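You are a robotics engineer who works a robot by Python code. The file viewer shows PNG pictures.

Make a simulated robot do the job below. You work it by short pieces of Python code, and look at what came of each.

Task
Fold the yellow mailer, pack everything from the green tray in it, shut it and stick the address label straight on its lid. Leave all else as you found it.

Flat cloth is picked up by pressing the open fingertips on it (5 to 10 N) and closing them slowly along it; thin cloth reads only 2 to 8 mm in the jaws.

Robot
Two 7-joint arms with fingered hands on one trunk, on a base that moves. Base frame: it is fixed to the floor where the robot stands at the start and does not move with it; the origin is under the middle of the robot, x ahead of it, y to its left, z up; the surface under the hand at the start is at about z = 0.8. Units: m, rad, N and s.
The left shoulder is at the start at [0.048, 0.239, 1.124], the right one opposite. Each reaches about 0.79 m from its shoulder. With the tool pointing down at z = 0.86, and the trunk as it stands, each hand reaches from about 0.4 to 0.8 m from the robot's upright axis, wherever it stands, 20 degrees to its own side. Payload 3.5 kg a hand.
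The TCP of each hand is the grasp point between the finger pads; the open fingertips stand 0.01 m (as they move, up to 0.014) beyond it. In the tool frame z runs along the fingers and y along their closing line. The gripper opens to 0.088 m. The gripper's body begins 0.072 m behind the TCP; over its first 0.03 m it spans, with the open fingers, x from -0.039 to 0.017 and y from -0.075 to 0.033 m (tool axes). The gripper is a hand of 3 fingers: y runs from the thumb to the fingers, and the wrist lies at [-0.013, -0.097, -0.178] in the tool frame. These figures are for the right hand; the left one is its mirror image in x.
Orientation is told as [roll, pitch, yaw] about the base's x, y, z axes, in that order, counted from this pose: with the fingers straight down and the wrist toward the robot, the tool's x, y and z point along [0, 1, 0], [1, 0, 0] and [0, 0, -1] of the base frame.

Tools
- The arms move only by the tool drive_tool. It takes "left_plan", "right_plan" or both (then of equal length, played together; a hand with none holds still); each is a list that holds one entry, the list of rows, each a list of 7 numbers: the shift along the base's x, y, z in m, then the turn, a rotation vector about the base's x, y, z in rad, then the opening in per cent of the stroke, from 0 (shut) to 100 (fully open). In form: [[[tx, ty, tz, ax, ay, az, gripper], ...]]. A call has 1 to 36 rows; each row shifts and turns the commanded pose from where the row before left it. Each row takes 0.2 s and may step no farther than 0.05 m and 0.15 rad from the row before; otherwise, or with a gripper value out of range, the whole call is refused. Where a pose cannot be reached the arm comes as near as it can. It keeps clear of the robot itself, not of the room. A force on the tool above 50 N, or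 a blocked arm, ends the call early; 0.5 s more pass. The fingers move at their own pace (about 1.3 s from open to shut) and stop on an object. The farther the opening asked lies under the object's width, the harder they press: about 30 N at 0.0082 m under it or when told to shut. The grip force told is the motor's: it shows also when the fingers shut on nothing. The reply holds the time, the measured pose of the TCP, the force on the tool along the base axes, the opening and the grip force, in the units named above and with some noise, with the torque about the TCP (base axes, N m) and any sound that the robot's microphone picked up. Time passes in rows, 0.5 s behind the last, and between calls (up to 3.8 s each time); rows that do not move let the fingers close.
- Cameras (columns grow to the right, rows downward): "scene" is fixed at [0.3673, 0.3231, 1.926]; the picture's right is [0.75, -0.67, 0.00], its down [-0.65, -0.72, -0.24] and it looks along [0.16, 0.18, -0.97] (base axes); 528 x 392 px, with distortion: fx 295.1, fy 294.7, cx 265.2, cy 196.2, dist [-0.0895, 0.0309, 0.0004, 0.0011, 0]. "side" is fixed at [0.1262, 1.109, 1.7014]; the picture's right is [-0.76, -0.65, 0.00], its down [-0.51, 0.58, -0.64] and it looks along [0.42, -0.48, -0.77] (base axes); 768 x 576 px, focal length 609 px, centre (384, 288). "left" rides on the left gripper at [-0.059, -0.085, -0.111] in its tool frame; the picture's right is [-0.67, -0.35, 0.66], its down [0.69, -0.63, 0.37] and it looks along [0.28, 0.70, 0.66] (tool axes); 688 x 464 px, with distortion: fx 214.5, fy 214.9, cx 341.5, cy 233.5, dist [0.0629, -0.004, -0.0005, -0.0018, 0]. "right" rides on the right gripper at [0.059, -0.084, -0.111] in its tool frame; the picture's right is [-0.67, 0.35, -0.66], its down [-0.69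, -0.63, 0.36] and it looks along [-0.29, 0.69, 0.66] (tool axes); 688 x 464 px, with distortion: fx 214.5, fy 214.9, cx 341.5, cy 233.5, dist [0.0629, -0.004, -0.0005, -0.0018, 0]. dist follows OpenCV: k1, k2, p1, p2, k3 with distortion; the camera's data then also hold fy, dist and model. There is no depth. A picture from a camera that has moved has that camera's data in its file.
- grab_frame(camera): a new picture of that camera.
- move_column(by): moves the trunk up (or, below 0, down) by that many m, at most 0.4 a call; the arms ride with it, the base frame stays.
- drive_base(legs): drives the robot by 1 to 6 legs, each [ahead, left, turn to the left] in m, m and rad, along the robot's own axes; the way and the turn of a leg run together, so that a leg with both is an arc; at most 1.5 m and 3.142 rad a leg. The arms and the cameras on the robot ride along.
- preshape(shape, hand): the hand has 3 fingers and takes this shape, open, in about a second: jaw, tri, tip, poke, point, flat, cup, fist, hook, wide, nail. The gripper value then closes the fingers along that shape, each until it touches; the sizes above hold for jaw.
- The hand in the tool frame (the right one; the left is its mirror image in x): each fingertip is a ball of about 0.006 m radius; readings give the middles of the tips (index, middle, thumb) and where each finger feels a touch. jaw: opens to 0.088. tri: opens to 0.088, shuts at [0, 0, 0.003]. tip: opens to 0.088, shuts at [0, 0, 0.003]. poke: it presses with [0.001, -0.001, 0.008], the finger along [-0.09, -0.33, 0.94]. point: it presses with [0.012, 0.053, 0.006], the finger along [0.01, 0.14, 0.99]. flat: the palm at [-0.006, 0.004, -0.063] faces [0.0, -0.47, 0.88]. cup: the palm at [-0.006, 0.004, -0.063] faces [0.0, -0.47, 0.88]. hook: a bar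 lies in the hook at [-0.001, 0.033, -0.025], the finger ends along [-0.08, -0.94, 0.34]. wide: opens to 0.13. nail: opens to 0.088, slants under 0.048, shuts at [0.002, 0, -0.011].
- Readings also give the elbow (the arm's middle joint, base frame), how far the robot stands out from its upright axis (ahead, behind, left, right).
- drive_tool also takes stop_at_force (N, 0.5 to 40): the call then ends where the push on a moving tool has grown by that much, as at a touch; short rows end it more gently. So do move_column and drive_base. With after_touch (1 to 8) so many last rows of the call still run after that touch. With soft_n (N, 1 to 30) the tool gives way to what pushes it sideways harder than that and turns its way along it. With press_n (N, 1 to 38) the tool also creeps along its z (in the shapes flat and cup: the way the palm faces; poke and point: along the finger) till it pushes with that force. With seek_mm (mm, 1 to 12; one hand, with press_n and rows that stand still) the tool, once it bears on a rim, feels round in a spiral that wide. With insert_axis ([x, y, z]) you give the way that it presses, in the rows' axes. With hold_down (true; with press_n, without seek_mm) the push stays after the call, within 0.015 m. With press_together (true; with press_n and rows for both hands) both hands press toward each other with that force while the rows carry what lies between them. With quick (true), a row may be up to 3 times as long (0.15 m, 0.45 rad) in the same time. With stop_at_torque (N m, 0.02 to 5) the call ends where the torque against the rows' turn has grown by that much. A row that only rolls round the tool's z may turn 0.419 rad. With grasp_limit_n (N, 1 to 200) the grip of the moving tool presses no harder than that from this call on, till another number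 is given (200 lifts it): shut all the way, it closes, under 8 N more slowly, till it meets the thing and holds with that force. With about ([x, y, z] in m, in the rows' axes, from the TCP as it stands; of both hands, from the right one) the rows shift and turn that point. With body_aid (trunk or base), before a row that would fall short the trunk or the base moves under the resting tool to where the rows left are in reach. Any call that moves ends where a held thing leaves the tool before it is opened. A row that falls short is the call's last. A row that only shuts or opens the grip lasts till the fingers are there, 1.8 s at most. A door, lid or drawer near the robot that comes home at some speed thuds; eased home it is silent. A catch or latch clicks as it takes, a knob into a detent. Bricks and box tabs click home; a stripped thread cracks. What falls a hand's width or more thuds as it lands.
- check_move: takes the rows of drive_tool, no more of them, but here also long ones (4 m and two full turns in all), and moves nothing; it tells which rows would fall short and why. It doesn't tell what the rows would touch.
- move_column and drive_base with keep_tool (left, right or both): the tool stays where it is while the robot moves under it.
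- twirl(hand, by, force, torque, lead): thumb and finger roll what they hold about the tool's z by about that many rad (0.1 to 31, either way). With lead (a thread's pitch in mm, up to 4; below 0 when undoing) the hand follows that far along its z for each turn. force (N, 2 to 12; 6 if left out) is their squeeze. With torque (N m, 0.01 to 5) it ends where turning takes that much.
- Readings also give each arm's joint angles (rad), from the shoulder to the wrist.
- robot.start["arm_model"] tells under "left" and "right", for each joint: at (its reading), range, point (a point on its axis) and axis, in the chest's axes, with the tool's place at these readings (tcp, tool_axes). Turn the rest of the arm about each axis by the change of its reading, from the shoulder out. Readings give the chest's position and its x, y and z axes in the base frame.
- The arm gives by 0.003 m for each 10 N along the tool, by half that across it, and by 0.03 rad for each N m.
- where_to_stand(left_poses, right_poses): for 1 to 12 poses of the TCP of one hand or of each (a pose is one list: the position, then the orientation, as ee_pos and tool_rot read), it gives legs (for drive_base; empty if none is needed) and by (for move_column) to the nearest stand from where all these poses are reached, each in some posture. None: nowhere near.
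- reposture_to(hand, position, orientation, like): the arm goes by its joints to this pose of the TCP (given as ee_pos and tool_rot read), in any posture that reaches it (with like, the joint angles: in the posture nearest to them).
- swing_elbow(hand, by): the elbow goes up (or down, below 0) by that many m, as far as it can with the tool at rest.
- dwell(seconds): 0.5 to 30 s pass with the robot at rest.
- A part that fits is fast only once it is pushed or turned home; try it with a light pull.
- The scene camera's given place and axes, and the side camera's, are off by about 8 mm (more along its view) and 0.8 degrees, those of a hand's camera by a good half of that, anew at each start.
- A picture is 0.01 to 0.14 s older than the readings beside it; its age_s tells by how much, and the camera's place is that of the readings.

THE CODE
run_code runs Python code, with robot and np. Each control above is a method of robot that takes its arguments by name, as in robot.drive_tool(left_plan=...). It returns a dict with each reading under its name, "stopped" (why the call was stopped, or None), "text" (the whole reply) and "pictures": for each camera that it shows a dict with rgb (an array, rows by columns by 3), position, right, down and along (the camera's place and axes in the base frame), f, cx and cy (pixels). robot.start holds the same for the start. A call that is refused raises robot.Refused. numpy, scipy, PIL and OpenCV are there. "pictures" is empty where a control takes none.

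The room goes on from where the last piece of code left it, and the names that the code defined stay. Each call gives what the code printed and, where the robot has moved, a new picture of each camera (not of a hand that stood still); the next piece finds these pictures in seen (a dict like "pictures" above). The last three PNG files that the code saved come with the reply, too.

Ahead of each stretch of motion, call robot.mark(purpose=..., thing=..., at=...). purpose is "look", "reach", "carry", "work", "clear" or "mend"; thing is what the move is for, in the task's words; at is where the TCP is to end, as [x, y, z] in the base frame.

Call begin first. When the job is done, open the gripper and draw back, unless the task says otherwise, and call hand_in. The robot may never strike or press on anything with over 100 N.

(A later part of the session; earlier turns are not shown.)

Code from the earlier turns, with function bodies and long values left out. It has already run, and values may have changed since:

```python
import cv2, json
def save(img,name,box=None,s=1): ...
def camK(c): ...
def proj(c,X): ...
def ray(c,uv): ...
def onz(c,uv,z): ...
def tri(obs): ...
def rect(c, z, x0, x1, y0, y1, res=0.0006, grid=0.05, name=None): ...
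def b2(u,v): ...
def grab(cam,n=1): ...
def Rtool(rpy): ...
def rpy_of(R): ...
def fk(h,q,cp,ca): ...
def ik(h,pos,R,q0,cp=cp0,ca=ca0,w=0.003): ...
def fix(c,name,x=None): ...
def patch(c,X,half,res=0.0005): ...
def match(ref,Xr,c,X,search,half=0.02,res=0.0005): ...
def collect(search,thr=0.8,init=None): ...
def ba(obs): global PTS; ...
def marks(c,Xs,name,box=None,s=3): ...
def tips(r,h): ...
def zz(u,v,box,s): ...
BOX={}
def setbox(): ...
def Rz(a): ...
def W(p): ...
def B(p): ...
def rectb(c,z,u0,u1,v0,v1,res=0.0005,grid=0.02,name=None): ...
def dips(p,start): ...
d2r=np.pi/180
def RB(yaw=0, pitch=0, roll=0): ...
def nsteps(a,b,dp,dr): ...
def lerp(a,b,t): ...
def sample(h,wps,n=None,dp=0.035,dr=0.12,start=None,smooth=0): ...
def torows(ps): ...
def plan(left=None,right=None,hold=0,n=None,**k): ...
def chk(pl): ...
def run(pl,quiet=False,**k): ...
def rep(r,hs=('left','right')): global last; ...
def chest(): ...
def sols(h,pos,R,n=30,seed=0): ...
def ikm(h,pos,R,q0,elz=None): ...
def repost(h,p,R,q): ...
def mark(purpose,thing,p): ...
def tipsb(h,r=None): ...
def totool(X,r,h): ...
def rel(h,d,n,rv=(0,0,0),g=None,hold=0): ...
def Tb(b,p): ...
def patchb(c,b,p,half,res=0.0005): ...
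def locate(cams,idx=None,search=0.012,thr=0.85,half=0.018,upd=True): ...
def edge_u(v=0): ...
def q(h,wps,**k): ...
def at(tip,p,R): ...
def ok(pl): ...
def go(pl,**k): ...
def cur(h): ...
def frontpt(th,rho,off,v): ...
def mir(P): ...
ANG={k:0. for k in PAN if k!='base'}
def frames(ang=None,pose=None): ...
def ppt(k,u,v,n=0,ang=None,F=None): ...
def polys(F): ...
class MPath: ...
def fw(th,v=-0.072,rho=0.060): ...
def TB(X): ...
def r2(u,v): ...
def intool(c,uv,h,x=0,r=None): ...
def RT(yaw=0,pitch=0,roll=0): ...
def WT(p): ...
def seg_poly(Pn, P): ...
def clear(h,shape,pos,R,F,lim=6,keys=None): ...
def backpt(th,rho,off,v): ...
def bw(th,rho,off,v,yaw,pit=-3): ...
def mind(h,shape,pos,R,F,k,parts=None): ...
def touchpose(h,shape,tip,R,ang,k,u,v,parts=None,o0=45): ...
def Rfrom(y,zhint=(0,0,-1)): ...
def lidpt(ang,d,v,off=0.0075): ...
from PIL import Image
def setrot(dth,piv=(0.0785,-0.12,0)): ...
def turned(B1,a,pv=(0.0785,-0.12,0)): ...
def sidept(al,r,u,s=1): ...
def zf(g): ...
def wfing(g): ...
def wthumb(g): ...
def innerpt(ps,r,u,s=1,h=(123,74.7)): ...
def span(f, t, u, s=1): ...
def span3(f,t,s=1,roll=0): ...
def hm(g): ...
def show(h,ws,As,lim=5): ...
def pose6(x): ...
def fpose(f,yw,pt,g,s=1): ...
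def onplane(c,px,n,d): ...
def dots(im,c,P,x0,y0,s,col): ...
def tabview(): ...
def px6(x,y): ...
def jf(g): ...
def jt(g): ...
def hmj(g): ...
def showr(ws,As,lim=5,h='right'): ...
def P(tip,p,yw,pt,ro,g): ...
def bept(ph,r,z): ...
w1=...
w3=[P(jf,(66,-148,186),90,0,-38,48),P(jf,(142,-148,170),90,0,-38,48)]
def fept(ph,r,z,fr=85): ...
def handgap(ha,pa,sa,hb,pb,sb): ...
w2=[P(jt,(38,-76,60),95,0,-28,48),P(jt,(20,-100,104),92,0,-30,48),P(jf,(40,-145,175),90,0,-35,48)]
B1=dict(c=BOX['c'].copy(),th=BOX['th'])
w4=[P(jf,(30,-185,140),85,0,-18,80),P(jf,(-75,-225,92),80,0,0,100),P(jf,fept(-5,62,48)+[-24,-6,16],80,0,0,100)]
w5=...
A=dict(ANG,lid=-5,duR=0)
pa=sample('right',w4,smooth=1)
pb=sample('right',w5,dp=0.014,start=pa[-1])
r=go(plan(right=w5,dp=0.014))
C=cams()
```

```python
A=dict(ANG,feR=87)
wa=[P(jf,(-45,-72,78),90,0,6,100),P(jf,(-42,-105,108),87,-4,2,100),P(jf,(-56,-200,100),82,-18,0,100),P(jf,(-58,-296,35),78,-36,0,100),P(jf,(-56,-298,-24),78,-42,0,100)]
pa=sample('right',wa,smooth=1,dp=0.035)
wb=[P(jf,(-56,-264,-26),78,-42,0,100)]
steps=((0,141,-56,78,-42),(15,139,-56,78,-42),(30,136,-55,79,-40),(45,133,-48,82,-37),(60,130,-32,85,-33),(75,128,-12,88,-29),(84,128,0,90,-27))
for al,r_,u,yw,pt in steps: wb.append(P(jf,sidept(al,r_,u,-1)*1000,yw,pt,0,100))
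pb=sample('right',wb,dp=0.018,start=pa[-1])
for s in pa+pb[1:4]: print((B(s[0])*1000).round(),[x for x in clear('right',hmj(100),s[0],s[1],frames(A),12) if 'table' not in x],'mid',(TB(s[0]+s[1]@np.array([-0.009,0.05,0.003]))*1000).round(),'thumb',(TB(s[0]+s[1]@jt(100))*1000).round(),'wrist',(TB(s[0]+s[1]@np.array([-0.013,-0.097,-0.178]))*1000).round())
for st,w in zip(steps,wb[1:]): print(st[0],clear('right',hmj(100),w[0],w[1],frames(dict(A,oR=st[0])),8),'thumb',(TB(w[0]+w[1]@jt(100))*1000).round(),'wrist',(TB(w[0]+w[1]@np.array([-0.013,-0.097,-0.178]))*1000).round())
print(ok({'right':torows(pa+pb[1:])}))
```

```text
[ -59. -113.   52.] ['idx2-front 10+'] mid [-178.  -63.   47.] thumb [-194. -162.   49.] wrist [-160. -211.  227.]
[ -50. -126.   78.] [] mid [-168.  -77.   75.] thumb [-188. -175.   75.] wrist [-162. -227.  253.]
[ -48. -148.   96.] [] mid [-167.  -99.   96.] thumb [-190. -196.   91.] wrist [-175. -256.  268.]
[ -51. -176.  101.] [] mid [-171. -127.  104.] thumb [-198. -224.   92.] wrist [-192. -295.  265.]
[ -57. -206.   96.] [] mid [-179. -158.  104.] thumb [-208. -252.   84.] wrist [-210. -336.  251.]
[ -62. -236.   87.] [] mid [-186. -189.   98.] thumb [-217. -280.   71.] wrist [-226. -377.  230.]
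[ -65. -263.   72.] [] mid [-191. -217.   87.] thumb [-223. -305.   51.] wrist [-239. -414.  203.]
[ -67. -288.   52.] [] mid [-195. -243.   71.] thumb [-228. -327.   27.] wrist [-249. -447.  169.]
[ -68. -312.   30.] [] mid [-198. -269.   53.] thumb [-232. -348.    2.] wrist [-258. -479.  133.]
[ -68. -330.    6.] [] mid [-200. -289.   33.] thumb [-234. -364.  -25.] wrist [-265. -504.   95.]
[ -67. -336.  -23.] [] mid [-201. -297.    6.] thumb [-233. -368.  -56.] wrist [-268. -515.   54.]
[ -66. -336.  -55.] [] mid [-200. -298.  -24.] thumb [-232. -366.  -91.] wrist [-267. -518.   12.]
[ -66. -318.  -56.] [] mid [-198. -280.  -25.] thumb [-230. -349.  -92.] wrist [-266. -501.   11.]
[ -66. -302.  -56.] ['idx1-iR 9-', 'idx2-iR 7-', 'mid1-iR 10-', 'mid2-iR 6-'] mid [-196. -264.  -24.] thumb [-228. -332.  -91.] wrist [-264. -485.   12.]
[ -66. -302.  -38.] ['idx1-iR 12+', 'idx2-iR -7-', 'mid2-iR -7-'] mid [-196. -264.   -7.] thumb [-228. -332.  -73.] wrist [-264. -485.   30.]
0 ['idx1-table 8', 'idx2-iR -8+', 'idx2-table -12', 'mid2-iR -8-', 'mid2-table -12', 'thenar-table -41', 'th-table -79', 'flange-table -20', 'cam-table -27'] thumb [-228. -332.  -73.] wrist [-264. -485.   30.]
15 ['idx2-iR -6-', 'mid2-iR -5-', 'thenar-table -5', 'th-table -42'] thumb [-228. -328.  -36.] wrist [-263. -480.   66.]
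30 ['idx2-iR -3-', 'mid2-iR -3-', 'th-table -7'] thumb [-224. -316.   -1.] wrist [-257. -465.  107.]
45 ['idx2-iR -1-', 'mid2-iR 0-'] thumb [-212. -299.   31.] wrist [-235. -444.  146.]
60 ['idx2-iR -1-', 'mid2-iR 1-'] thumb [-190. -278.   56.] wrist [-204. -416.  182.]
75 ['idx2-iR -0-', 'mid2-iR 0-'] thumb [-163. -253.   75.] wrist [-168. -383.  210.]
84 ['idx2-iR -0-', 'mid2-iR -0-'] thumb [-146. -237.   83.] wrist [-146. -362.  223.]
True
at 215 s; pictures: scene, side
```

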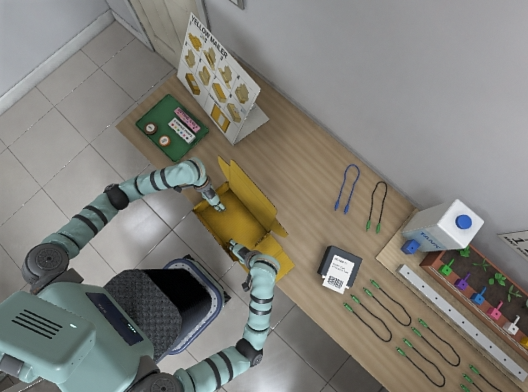

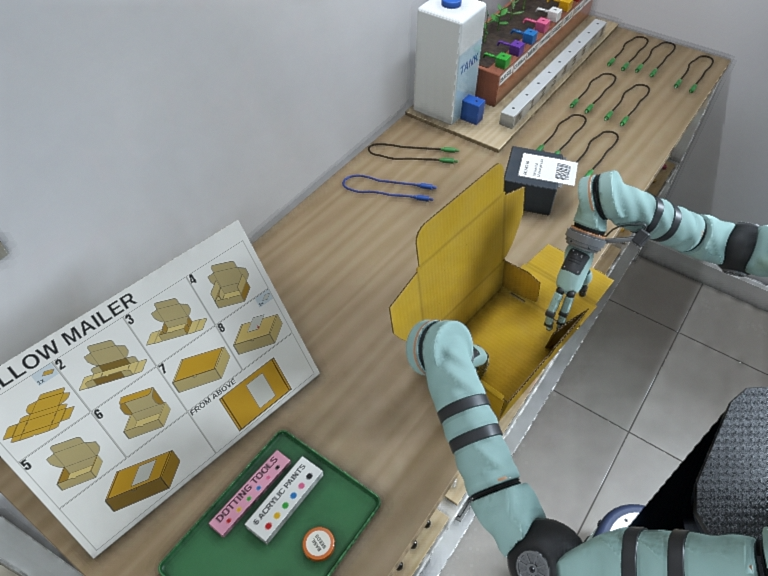

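```python
mark('reach','yellow mailer (right side wall)',pb[2][0])
r=run({'right':torows(pa+pb[1:2])})
ANG['feR']=87; C=cams(); fit(C,['front','back','feR','beR'],rads=(0.006,0.004,0.003,0.002))
assert ANG['feR']>82 and abs(BOX['th']+0.6*d2r)<0.03
mark('work','yellow mailer (fold the right side wall up)',wb[-1][0])
r=go(plan(right=wb,dp=0.018)); rep(r,['left'])
ANG.update(oR=80,sR=5,iR=4)
C=cams(); fit(C,['front','back','lid','oR','iR','feR','beR'],rads=(0.008,0.005,0.004,0.003)); views(C,(0,2,3))
```

```text
t 217.9 stopped None ["right joints allow a turn about the tool's z of: [4.538, -2.967]"]
  right uvz [ -65.2 -318.3  -55.8] y/p/r [ 78.2 -42.    0. ] F [ 0.4  0.3 -0.9] w 0.0804 g 0.0 
fit n [505, 581, 260, 289] med 0.7 x=371.7(-1.0,±0.1) y=522.3(+0.3,±0.1) th=-0.5(+0.1,±0.0) front=85.9(+0.0,±0.1) back=85.5(-0.2,±0.0) feR=90.1(+3.1,±0.4) beR=88.7(+2.4,±0.5)
t 222.3 stopped None ["right joints allow a turn about the tool's z of: [2.443, -0.873]"]
  right uvz [  -0.5 -188.7  106.8] y/p/r [ 90.  -27.    0.1] F [ 0.  -0.5  0.3] w 0.0808 g 0.3 [('right_touch', [None, [-0.0095, 0.0555, 0.0061], None])]
t 222.3 stopped None ["right joints allow a turn about the tool's z of: [2.443, -0.873]"]
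  left uvz [ -3.4 113.5  17.3] y/p/r [-87.3   6.9   0.1] F [ 1.  -0.3 11.9] w 0.0776 g 0.0 [('left_touch', [None, [0.008, 0.0454, 0.0106], [-0.0081, -0.0199, -0.0539]])]
fit n [514, 560, 313, 138] med 0.73 x=371.6(-0.1,±0.1) y=522.4(+0.1,±0.1) th=-0.5(+0.0,±0.0) front=86.0(+0.1,±0.1) back=85.0(-0.5,±0.2) lid=-3.8(+0.7,±0.2) oR=78.5(-1.5,±0.3) iR=8.5(+4.5,±0.6) feR=88.6(-1.5,±0.6) beR=89.5(+0.8,±0.5)
at 223 s; pictures: scene, right, side, a.png, b.png, c.png
```

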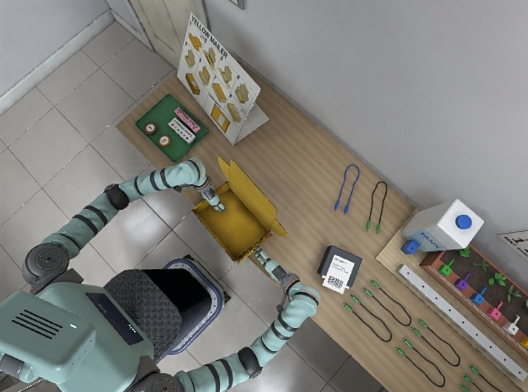

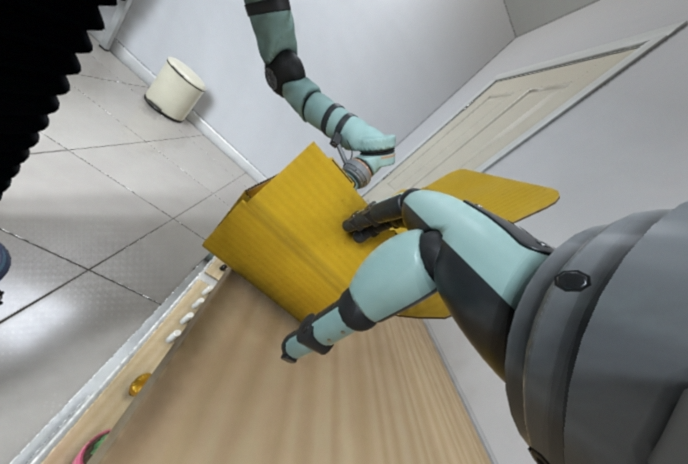

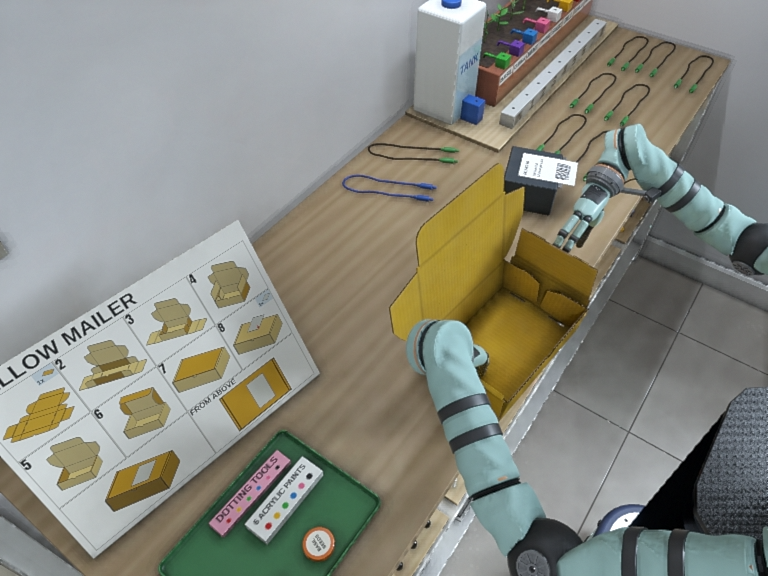

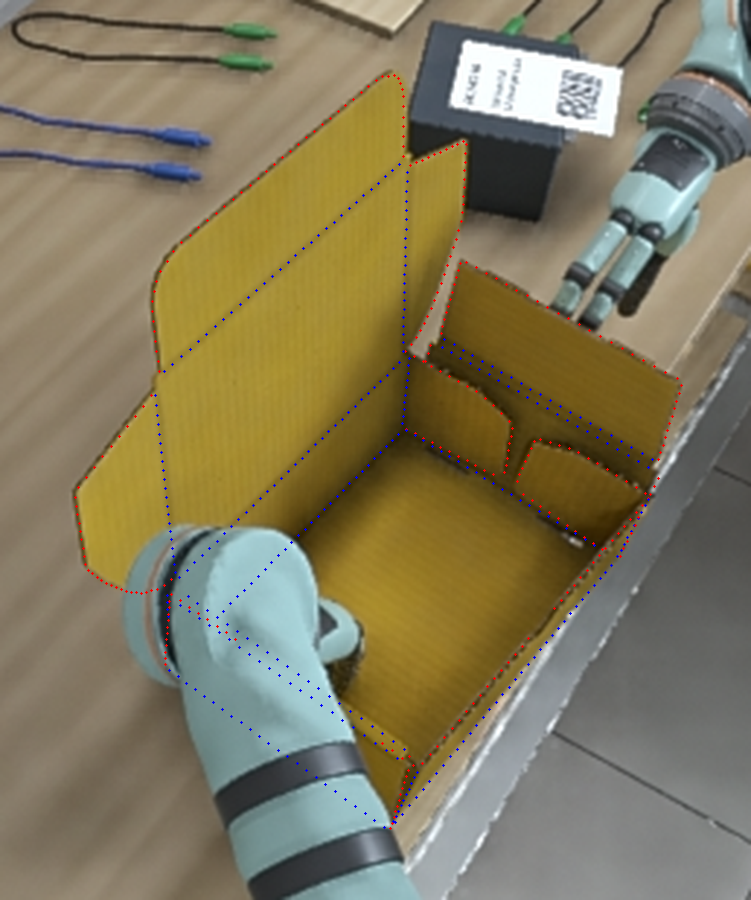

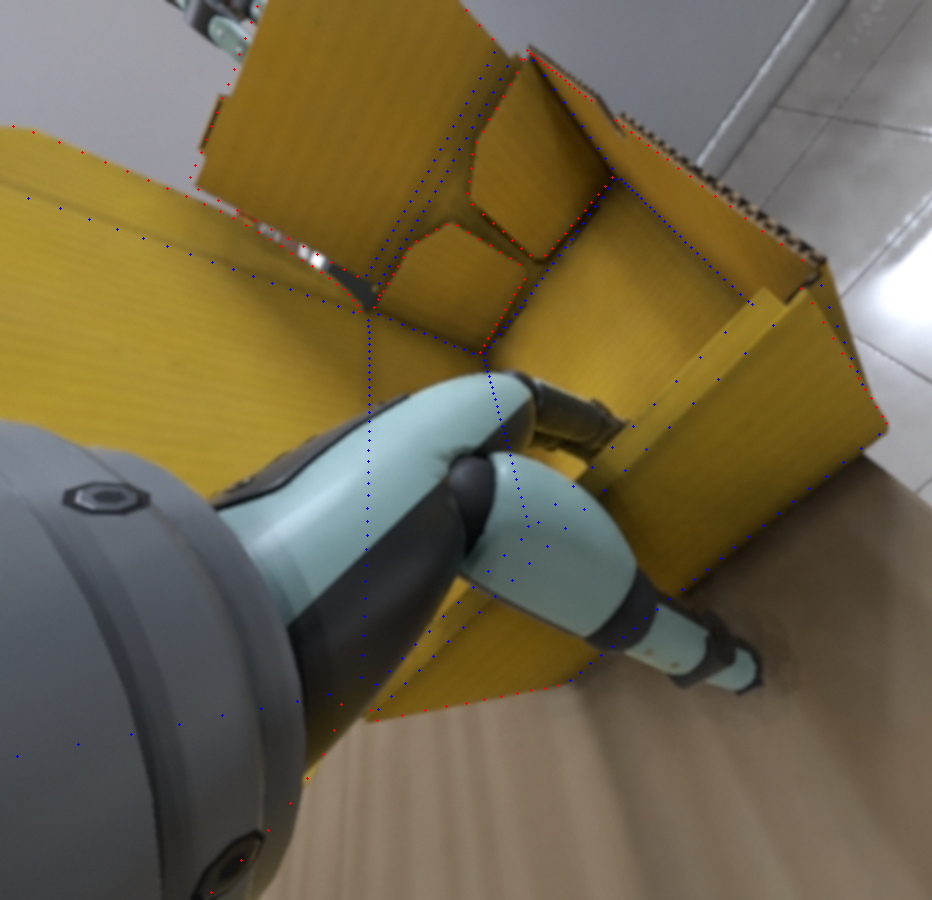

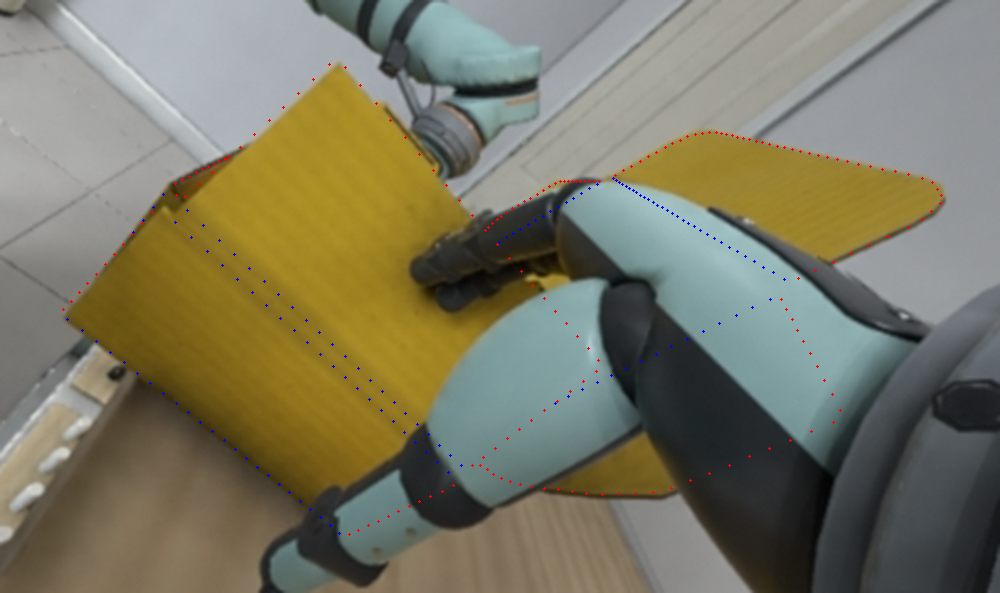

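```python
def spanj(f,t,u,ro=0):
    d=np.array(f,float)-np.array(t,float); L=np.hypot(*d); g=min(100,(L/2-6)/0.44); pt=-np.degrees(np.arctan2(d[1],-d[0]))
    return P(jf,(u,-f[0],f[1]),90,pt,ro,g)
w=[P(jf,innerpt(ps,56,u,-1)*1000,90,pt,0,100) for ps,pt,u in ((3,-27,3),(15,-27,5),(30,-27,8),(45,-27,10),(55,-27,12))]
mark('work','yellow mailer (fold the right inner wall over the ears)',w[-1][0])
r=go(plan(right=w,dp=0.011))
assert np.linalg.norm(r['right_contact_force'])<6
w=[spanj((73,102.4),(160,63),13),spanj((68.9,88.5),(152,58),14),spanj((68,68),(145,55),15)]
mark('work','yellow mailer (fold the right inner wall over the ears)',w[-1][0])
r=go(plan(right=w,dp=0.005,dr=0.06),stop_at_force=7,grasp_limit_n=7); rep(r,['left']); print(tipsb('right'))
ANG.update(oR=90,sR=55,iR=52)
C=cams(); fit(C,['front','back','lid','oR','sR','iR'],rads=(0.008,0.005,0.004,0.003)); views(C,(0,2,3))
```

```text
t 224.5 stopped None ["right joints allow a turn about the tool's z of: [2.443, -1.396]"]
  right uvz [   8.6 -129.3   94.4] y/p/r [ 90.2 -27.1   0.2] F [-0.2 -2.   0.7] w 0.0808 g 0.0 [('right_touch', [None, [-0.0082, 0.0537, 0.0087], None])]
t 226.8 stopped None ["right joints allow a turn about the tool's z of: [2.443, -3.665]"]
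  right uvz [  13.2 -104.8   64.3] y/p/r [89.9 -9.7 -0.3] F [-2.5 -0.3  2.6] w 0.0743 g 6.6 [('right_touch', [[0.0052, 0.0377, 0.008], None, None])]
t 226.8 stopped None ["right joints allow a turn about the tool's z of: [2.443, -3.665]"]
  left uvz [ -3.3 114.2  17.1] y/p/r [-87.3   6.8   0.1] F [ 1.3 -1.3 14. ] w 0.0769 g 0.1 [('left_touch', [None, [0.0081, 0.0469, 0.01], None])]
[[   8.2  -66.    66.2]
 [  22.6  -62.8   67.5]
 [  12.4 -136.8   54.4]]
fit n [410, 509, 297, 292] med 0.69 x=372.1(+0.5,±0.1) y=521.6(-0.8,±0.1) th=-0.5(-0.0,±0.0) front=86.6(+0.5,±0.1) back=85.3(+0.3,±0.2) lid=-3.8(-0.1,±0.2) oR=89.0(-1.0,±0.2) sR=76.6(+21.6,±1.7) iR=31.6(-20.4,±1.9)
at 227 s; pictures: scene, right, side, a.png, b.png, c.png
```

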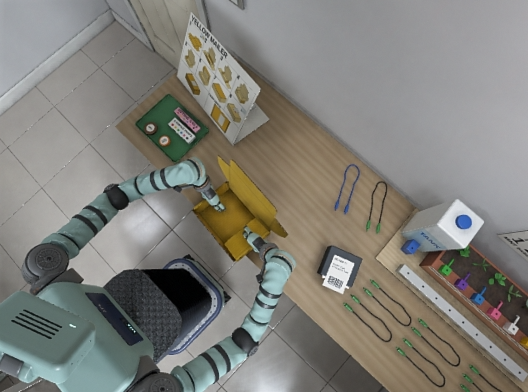

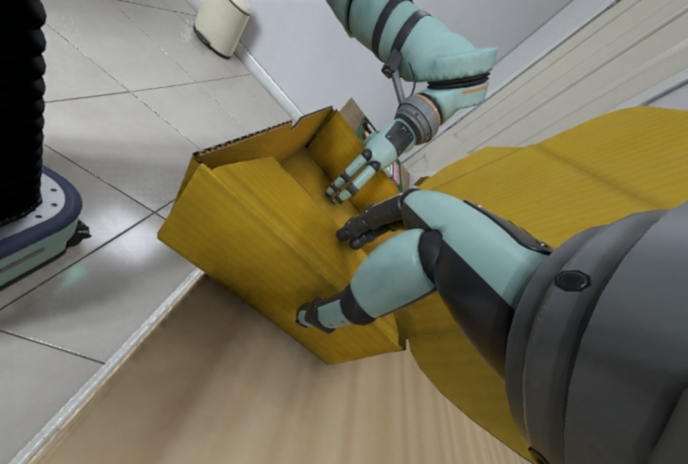

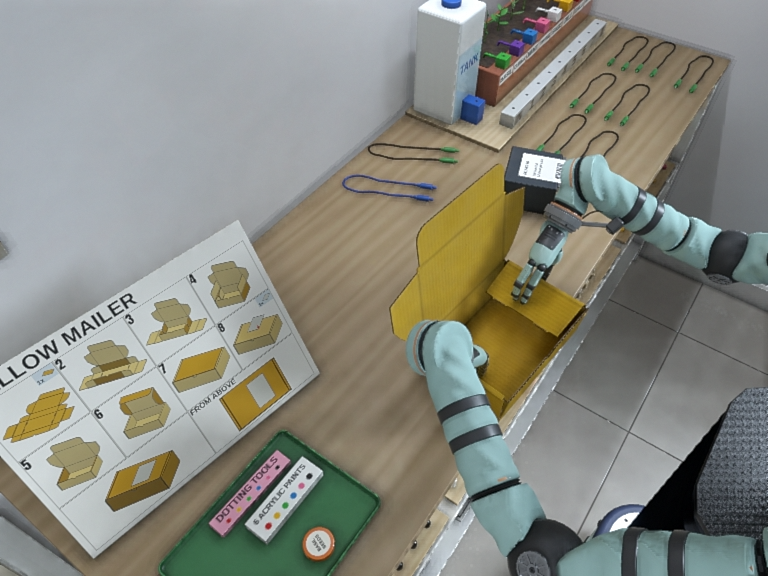

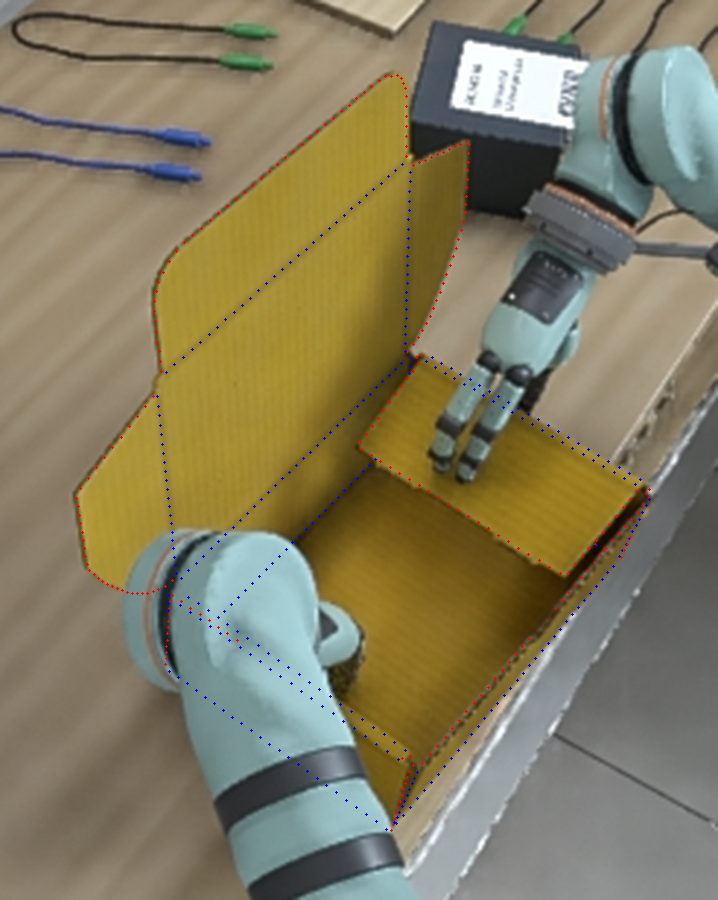

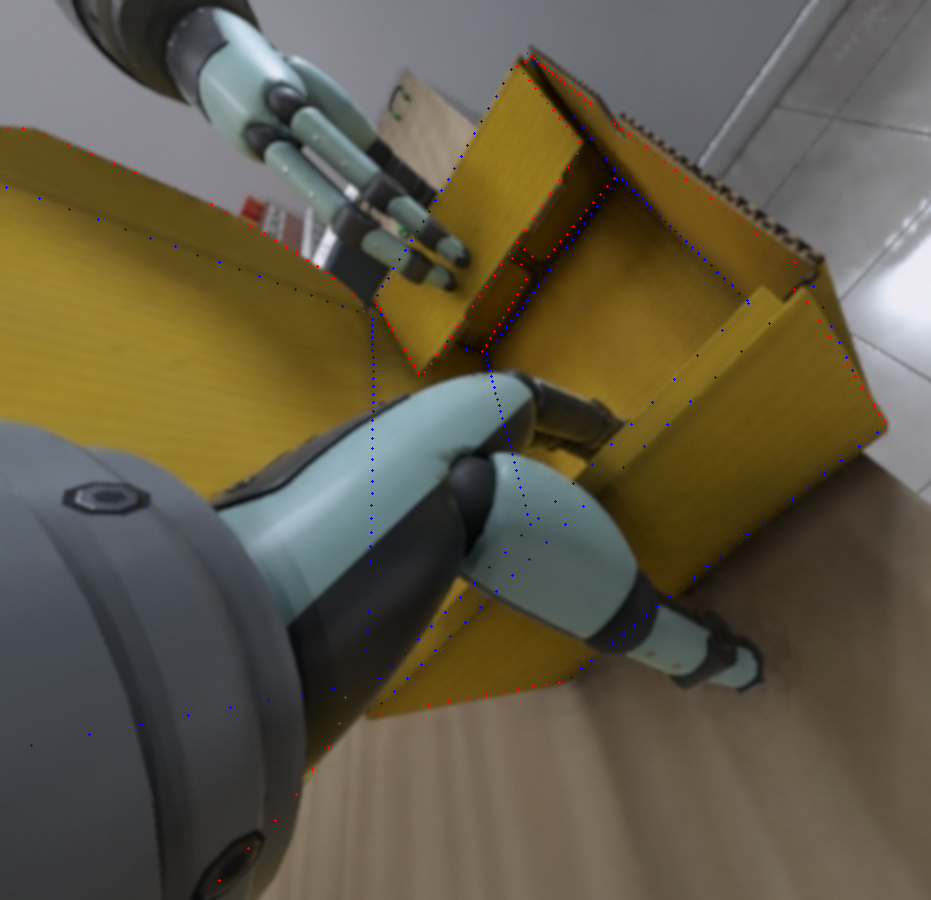

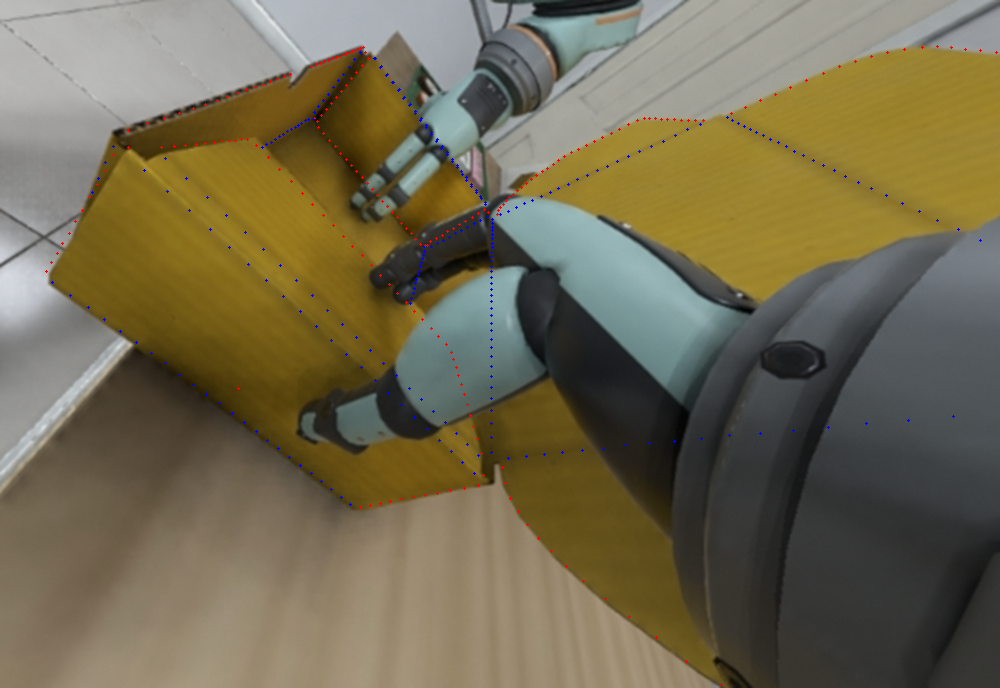

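```python
w=[spanj((71,51),(136,48),15,-4),spanj((83,35),(131.5,36),15,-10),spanj((97,25),(131,26),15,-16),spanj((108.5,22),(130.8,22.5),15,-22)]
showr(w,[dict(sR=80,iR=x) for x in (48,70,88,100)],6)
pl=plan(right=w,dp=0.005,dr=0.06,hold=2)
mark('work','yellow mailer (fold the right inner wall down into its slots)',w[-1][0])
r=go(pl,stop_at_force=10,grasp_limit_n=9); rep(r,['left']); print(tipsb('right'),r['right_wrist_torque'])
def tabviewR():
    c2=grab('left',4); im=c2['rgb'][90:240,270:440].astype(np.float32); im=np.clip((im-10)*1.8,0,255).astype(np.uint8)
    Image.fromarray(cv2.resize(im,None,fx=7,fy=7,interpolation=cv2.INTER_CUBIC)).save('a.png')
    save(grab('right',3)['rgb'],'b.png',(190,110,470,350),4)
tabviewR(); save(grab('side',4)['rgb'],'c.png',(480,240,610,350),8)
```

```text
[  13. -104.   52.] [90. -3. -4.] 60 ['idx2-iR -0-', 'mid2-iR 1-', 'th-oR 3-', 'th-sR 5-']
[  12. -107.   38.] [ 90.   1. -10.] 41 ['idx2-iR 0-', 'mid2-iR 1-', 'thenar-oR 3-', 'thenar-sR 3-', 'th-beR 2-', 'th-oR -1-', 'th-sR 5-']
[  12. -114.   28.] [ 90.   2. -16.] 25 ['idx2-iR 0-', 'mid2-iR 1-', 'thenar-oR 6-', 'thenar-sR 6-', 'th-beR 2-', 'th-oR -1-']
[  12. -120.   24.] [ 90.   1. -22.] 12 ['idx2-beR 4+', 'idx2-iR 0-', 'mid2-beR 4+', 'mid2-iR 0-', 'th-beR 2-', 'th-oR -1-', 'th-iR 6+']
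t 229.5 stopped None ["right joints allow a turn about the tool's z of: [1.222, -4.014]"]
  right uvz [  10.7 -116.9   29.2] y/p/r [ 89.8   1.  -22.3] F [2.  5.7 8.8] w 0.0253 g 8.8 [('right_touch', [[0.0048, 0.0164, 0.0041], [-0.0077, 0.0158, 0.0034], [0.0002, -0.0073, 0.0016]])]
t 229.5 stopped None ["right joints allow a turn about the tool's z of: [1.222, -4.014]"]
  left uvz [ -4.8 113.6  17.6] y/p/r [-87.2   6.7   0.1] F [ 1.8 -2.  14.6] w 0.0769 g 0.0 [('left_touch', [None, [0.0075, 0.0471, 0.009], None])]
[[   8.3  -97.7   23.7]
 [  20.4  -97.6   29.4]
 [  11.2 -128.3   28.8]] [0.15, 0.02, 0.0]
at 230 s; pictures: scene, right, side, a.png, b.png, c.png
```

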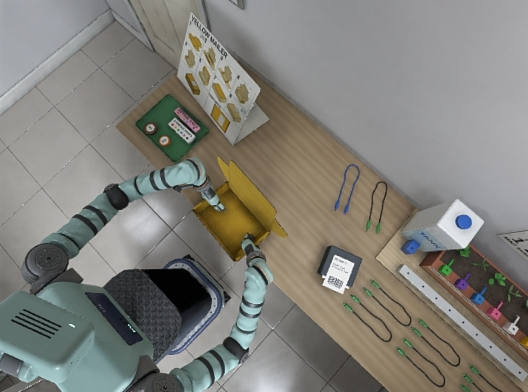

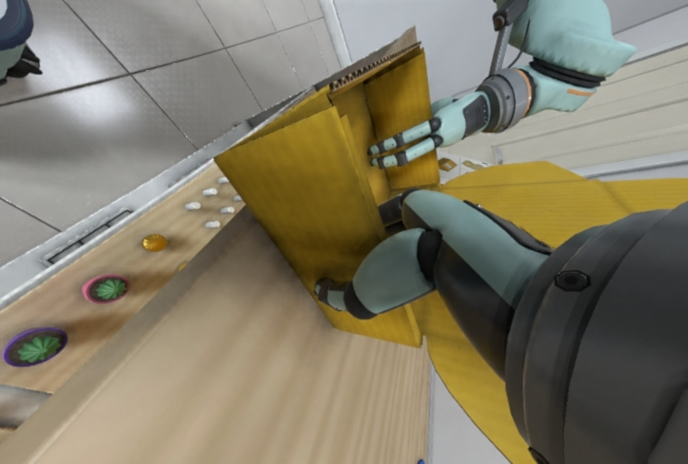

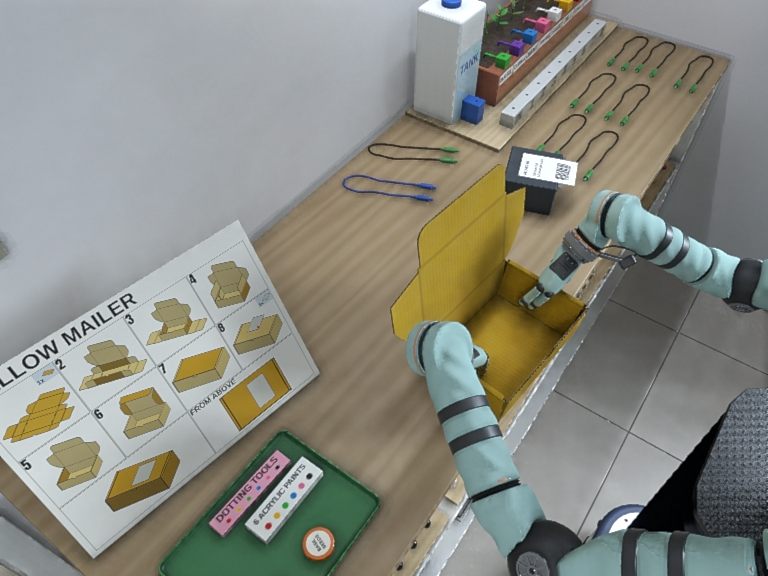

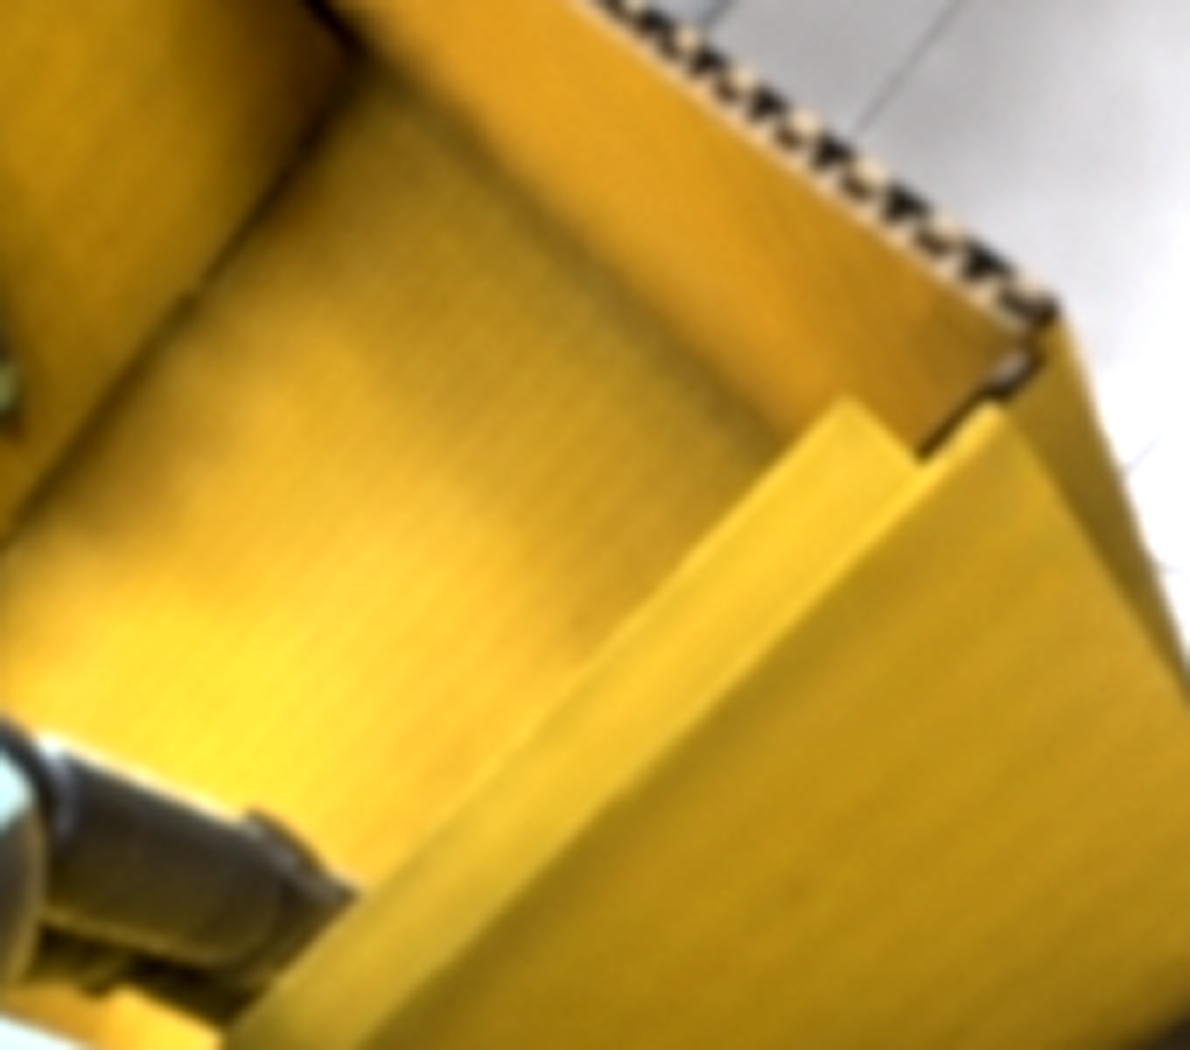

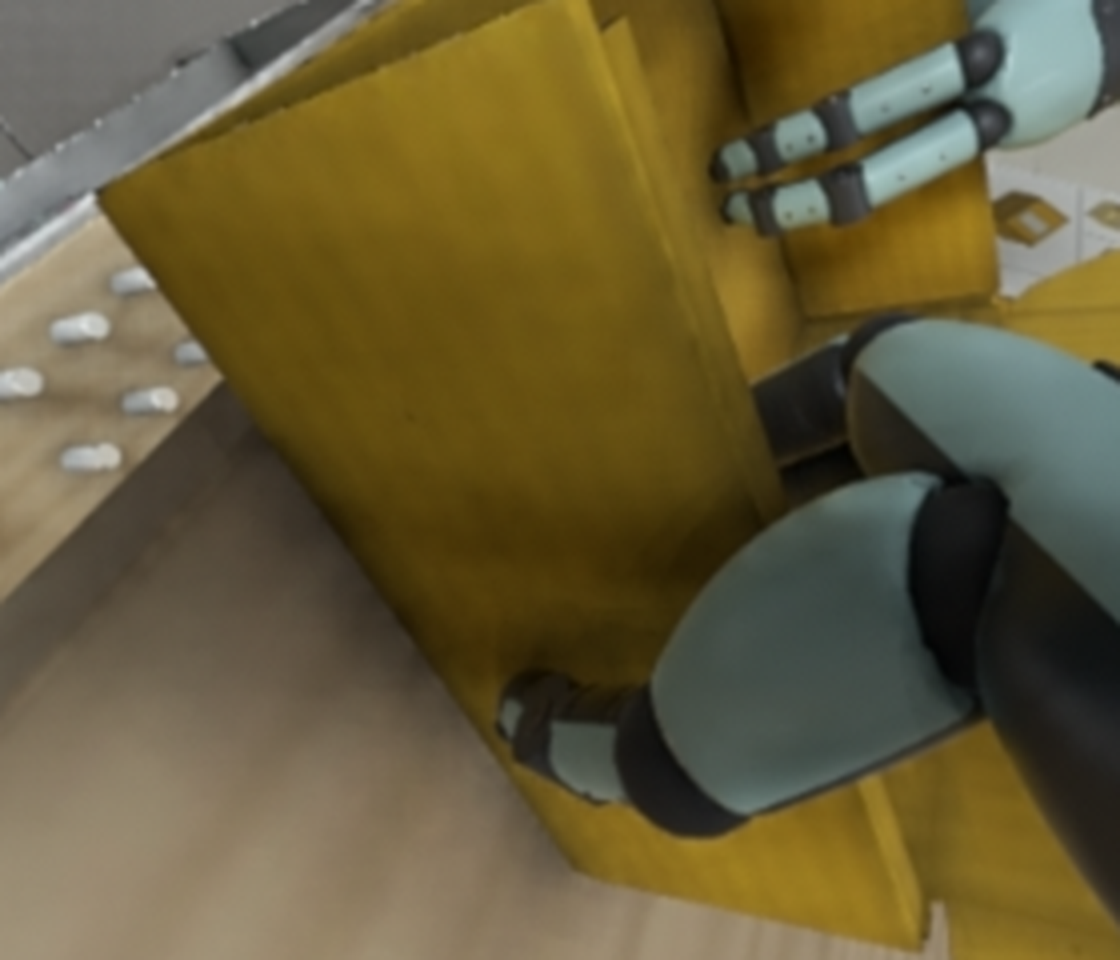

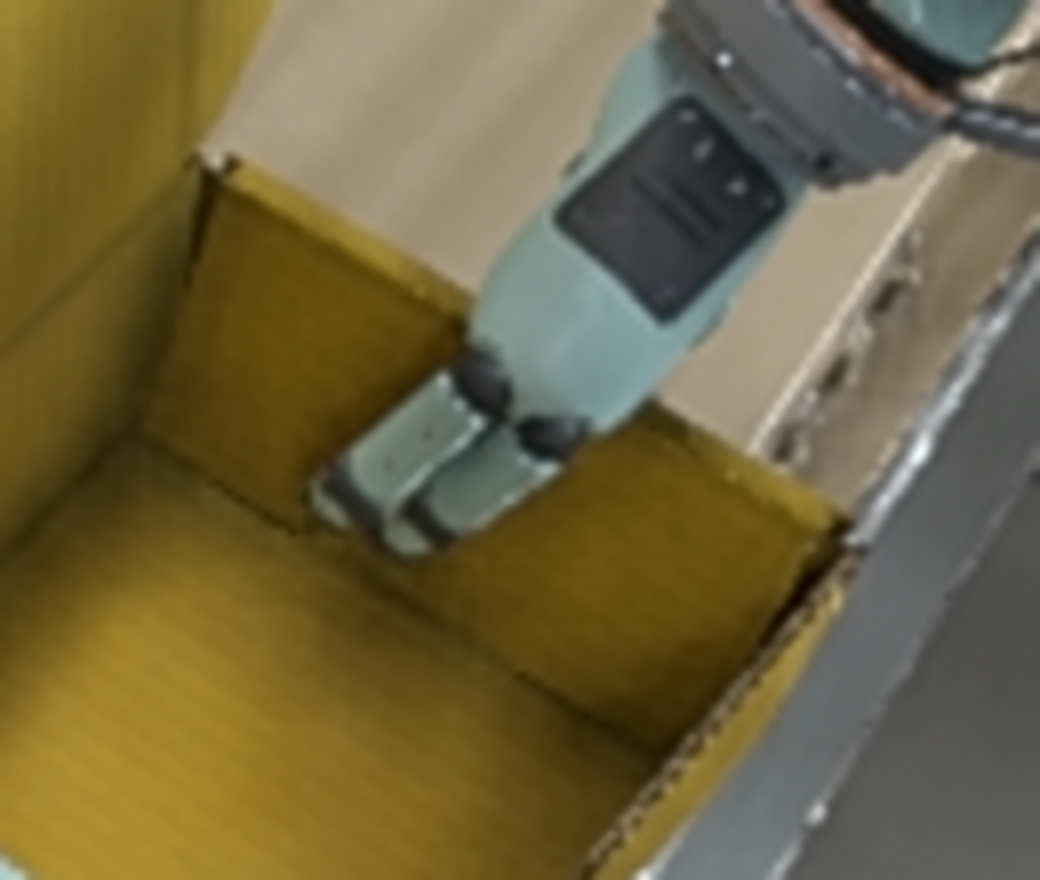

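```python
mark('work','yellow mailer (press the right inner wall against the ears)',cur('right')[0])
pl=rel('right',(0,0.0,0),3,hold=2); pl['right']=[row[:6]+[0.] for row in pl['right']]
r=go(pl,grasp_limit_n=17); rep(r,['left']); print(tipsb('right'),r['right_wrist_torque'])
def tabviewR():
    c2=grab('left',4); im=c2['rgb'][60:210,200:370].astype(np.float32); im=np.clip((im-10)*1.8,0,255).astype(np.uint8)
    Image.fromarray(cv2.resize(im,None,fx=7,fy=7,interpolation=cv2.INTER_CUBIC)).save('a.png')
    save(grab('right',3)['rgb'],'b.png',(190,80,470,350),4); save(grab('side',4)['rgb'],'c.png',(480,240,610,350),8)
tabviewR()
```

```text
t 230.9 stopped None ["right joints allow a turn about the tool's z of: [1.222, -4.014]"]
  right uvz [  10.6 -117.3   28.9] y/p/r [ 89.8   1.  -22.3] F [0.7 5.6 8.5] w 0.0222 g 16.9 [('right_touch', [[0.0054, 0.0137, 0.0029], [-0.0094, 0.0136, 0.0036], [0.0004, -0.0068, 0.001]])]
t 230.9 stopped None ["right joints allow a turn about the tool's z of: [1.222, -4.014]"]
  left uvz [ -4.7 113.   18. ] y/p/r [-87.2   6.6   0.2] F [ 1.5 -2.5 15.1] w 0.0769 g 0.0 [('left_touch', [None, [0.0075, 0.0469, 0.0107], None])]
[[   8.1 -100.2   24.8]
 [  19.8 -100.7   30.2]
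 [  11.  -128.6   27.9]] [0.13, 0.01, 0.01]
at 231 s; pictures: scene, right, side, a.png, b.png, c.png
```

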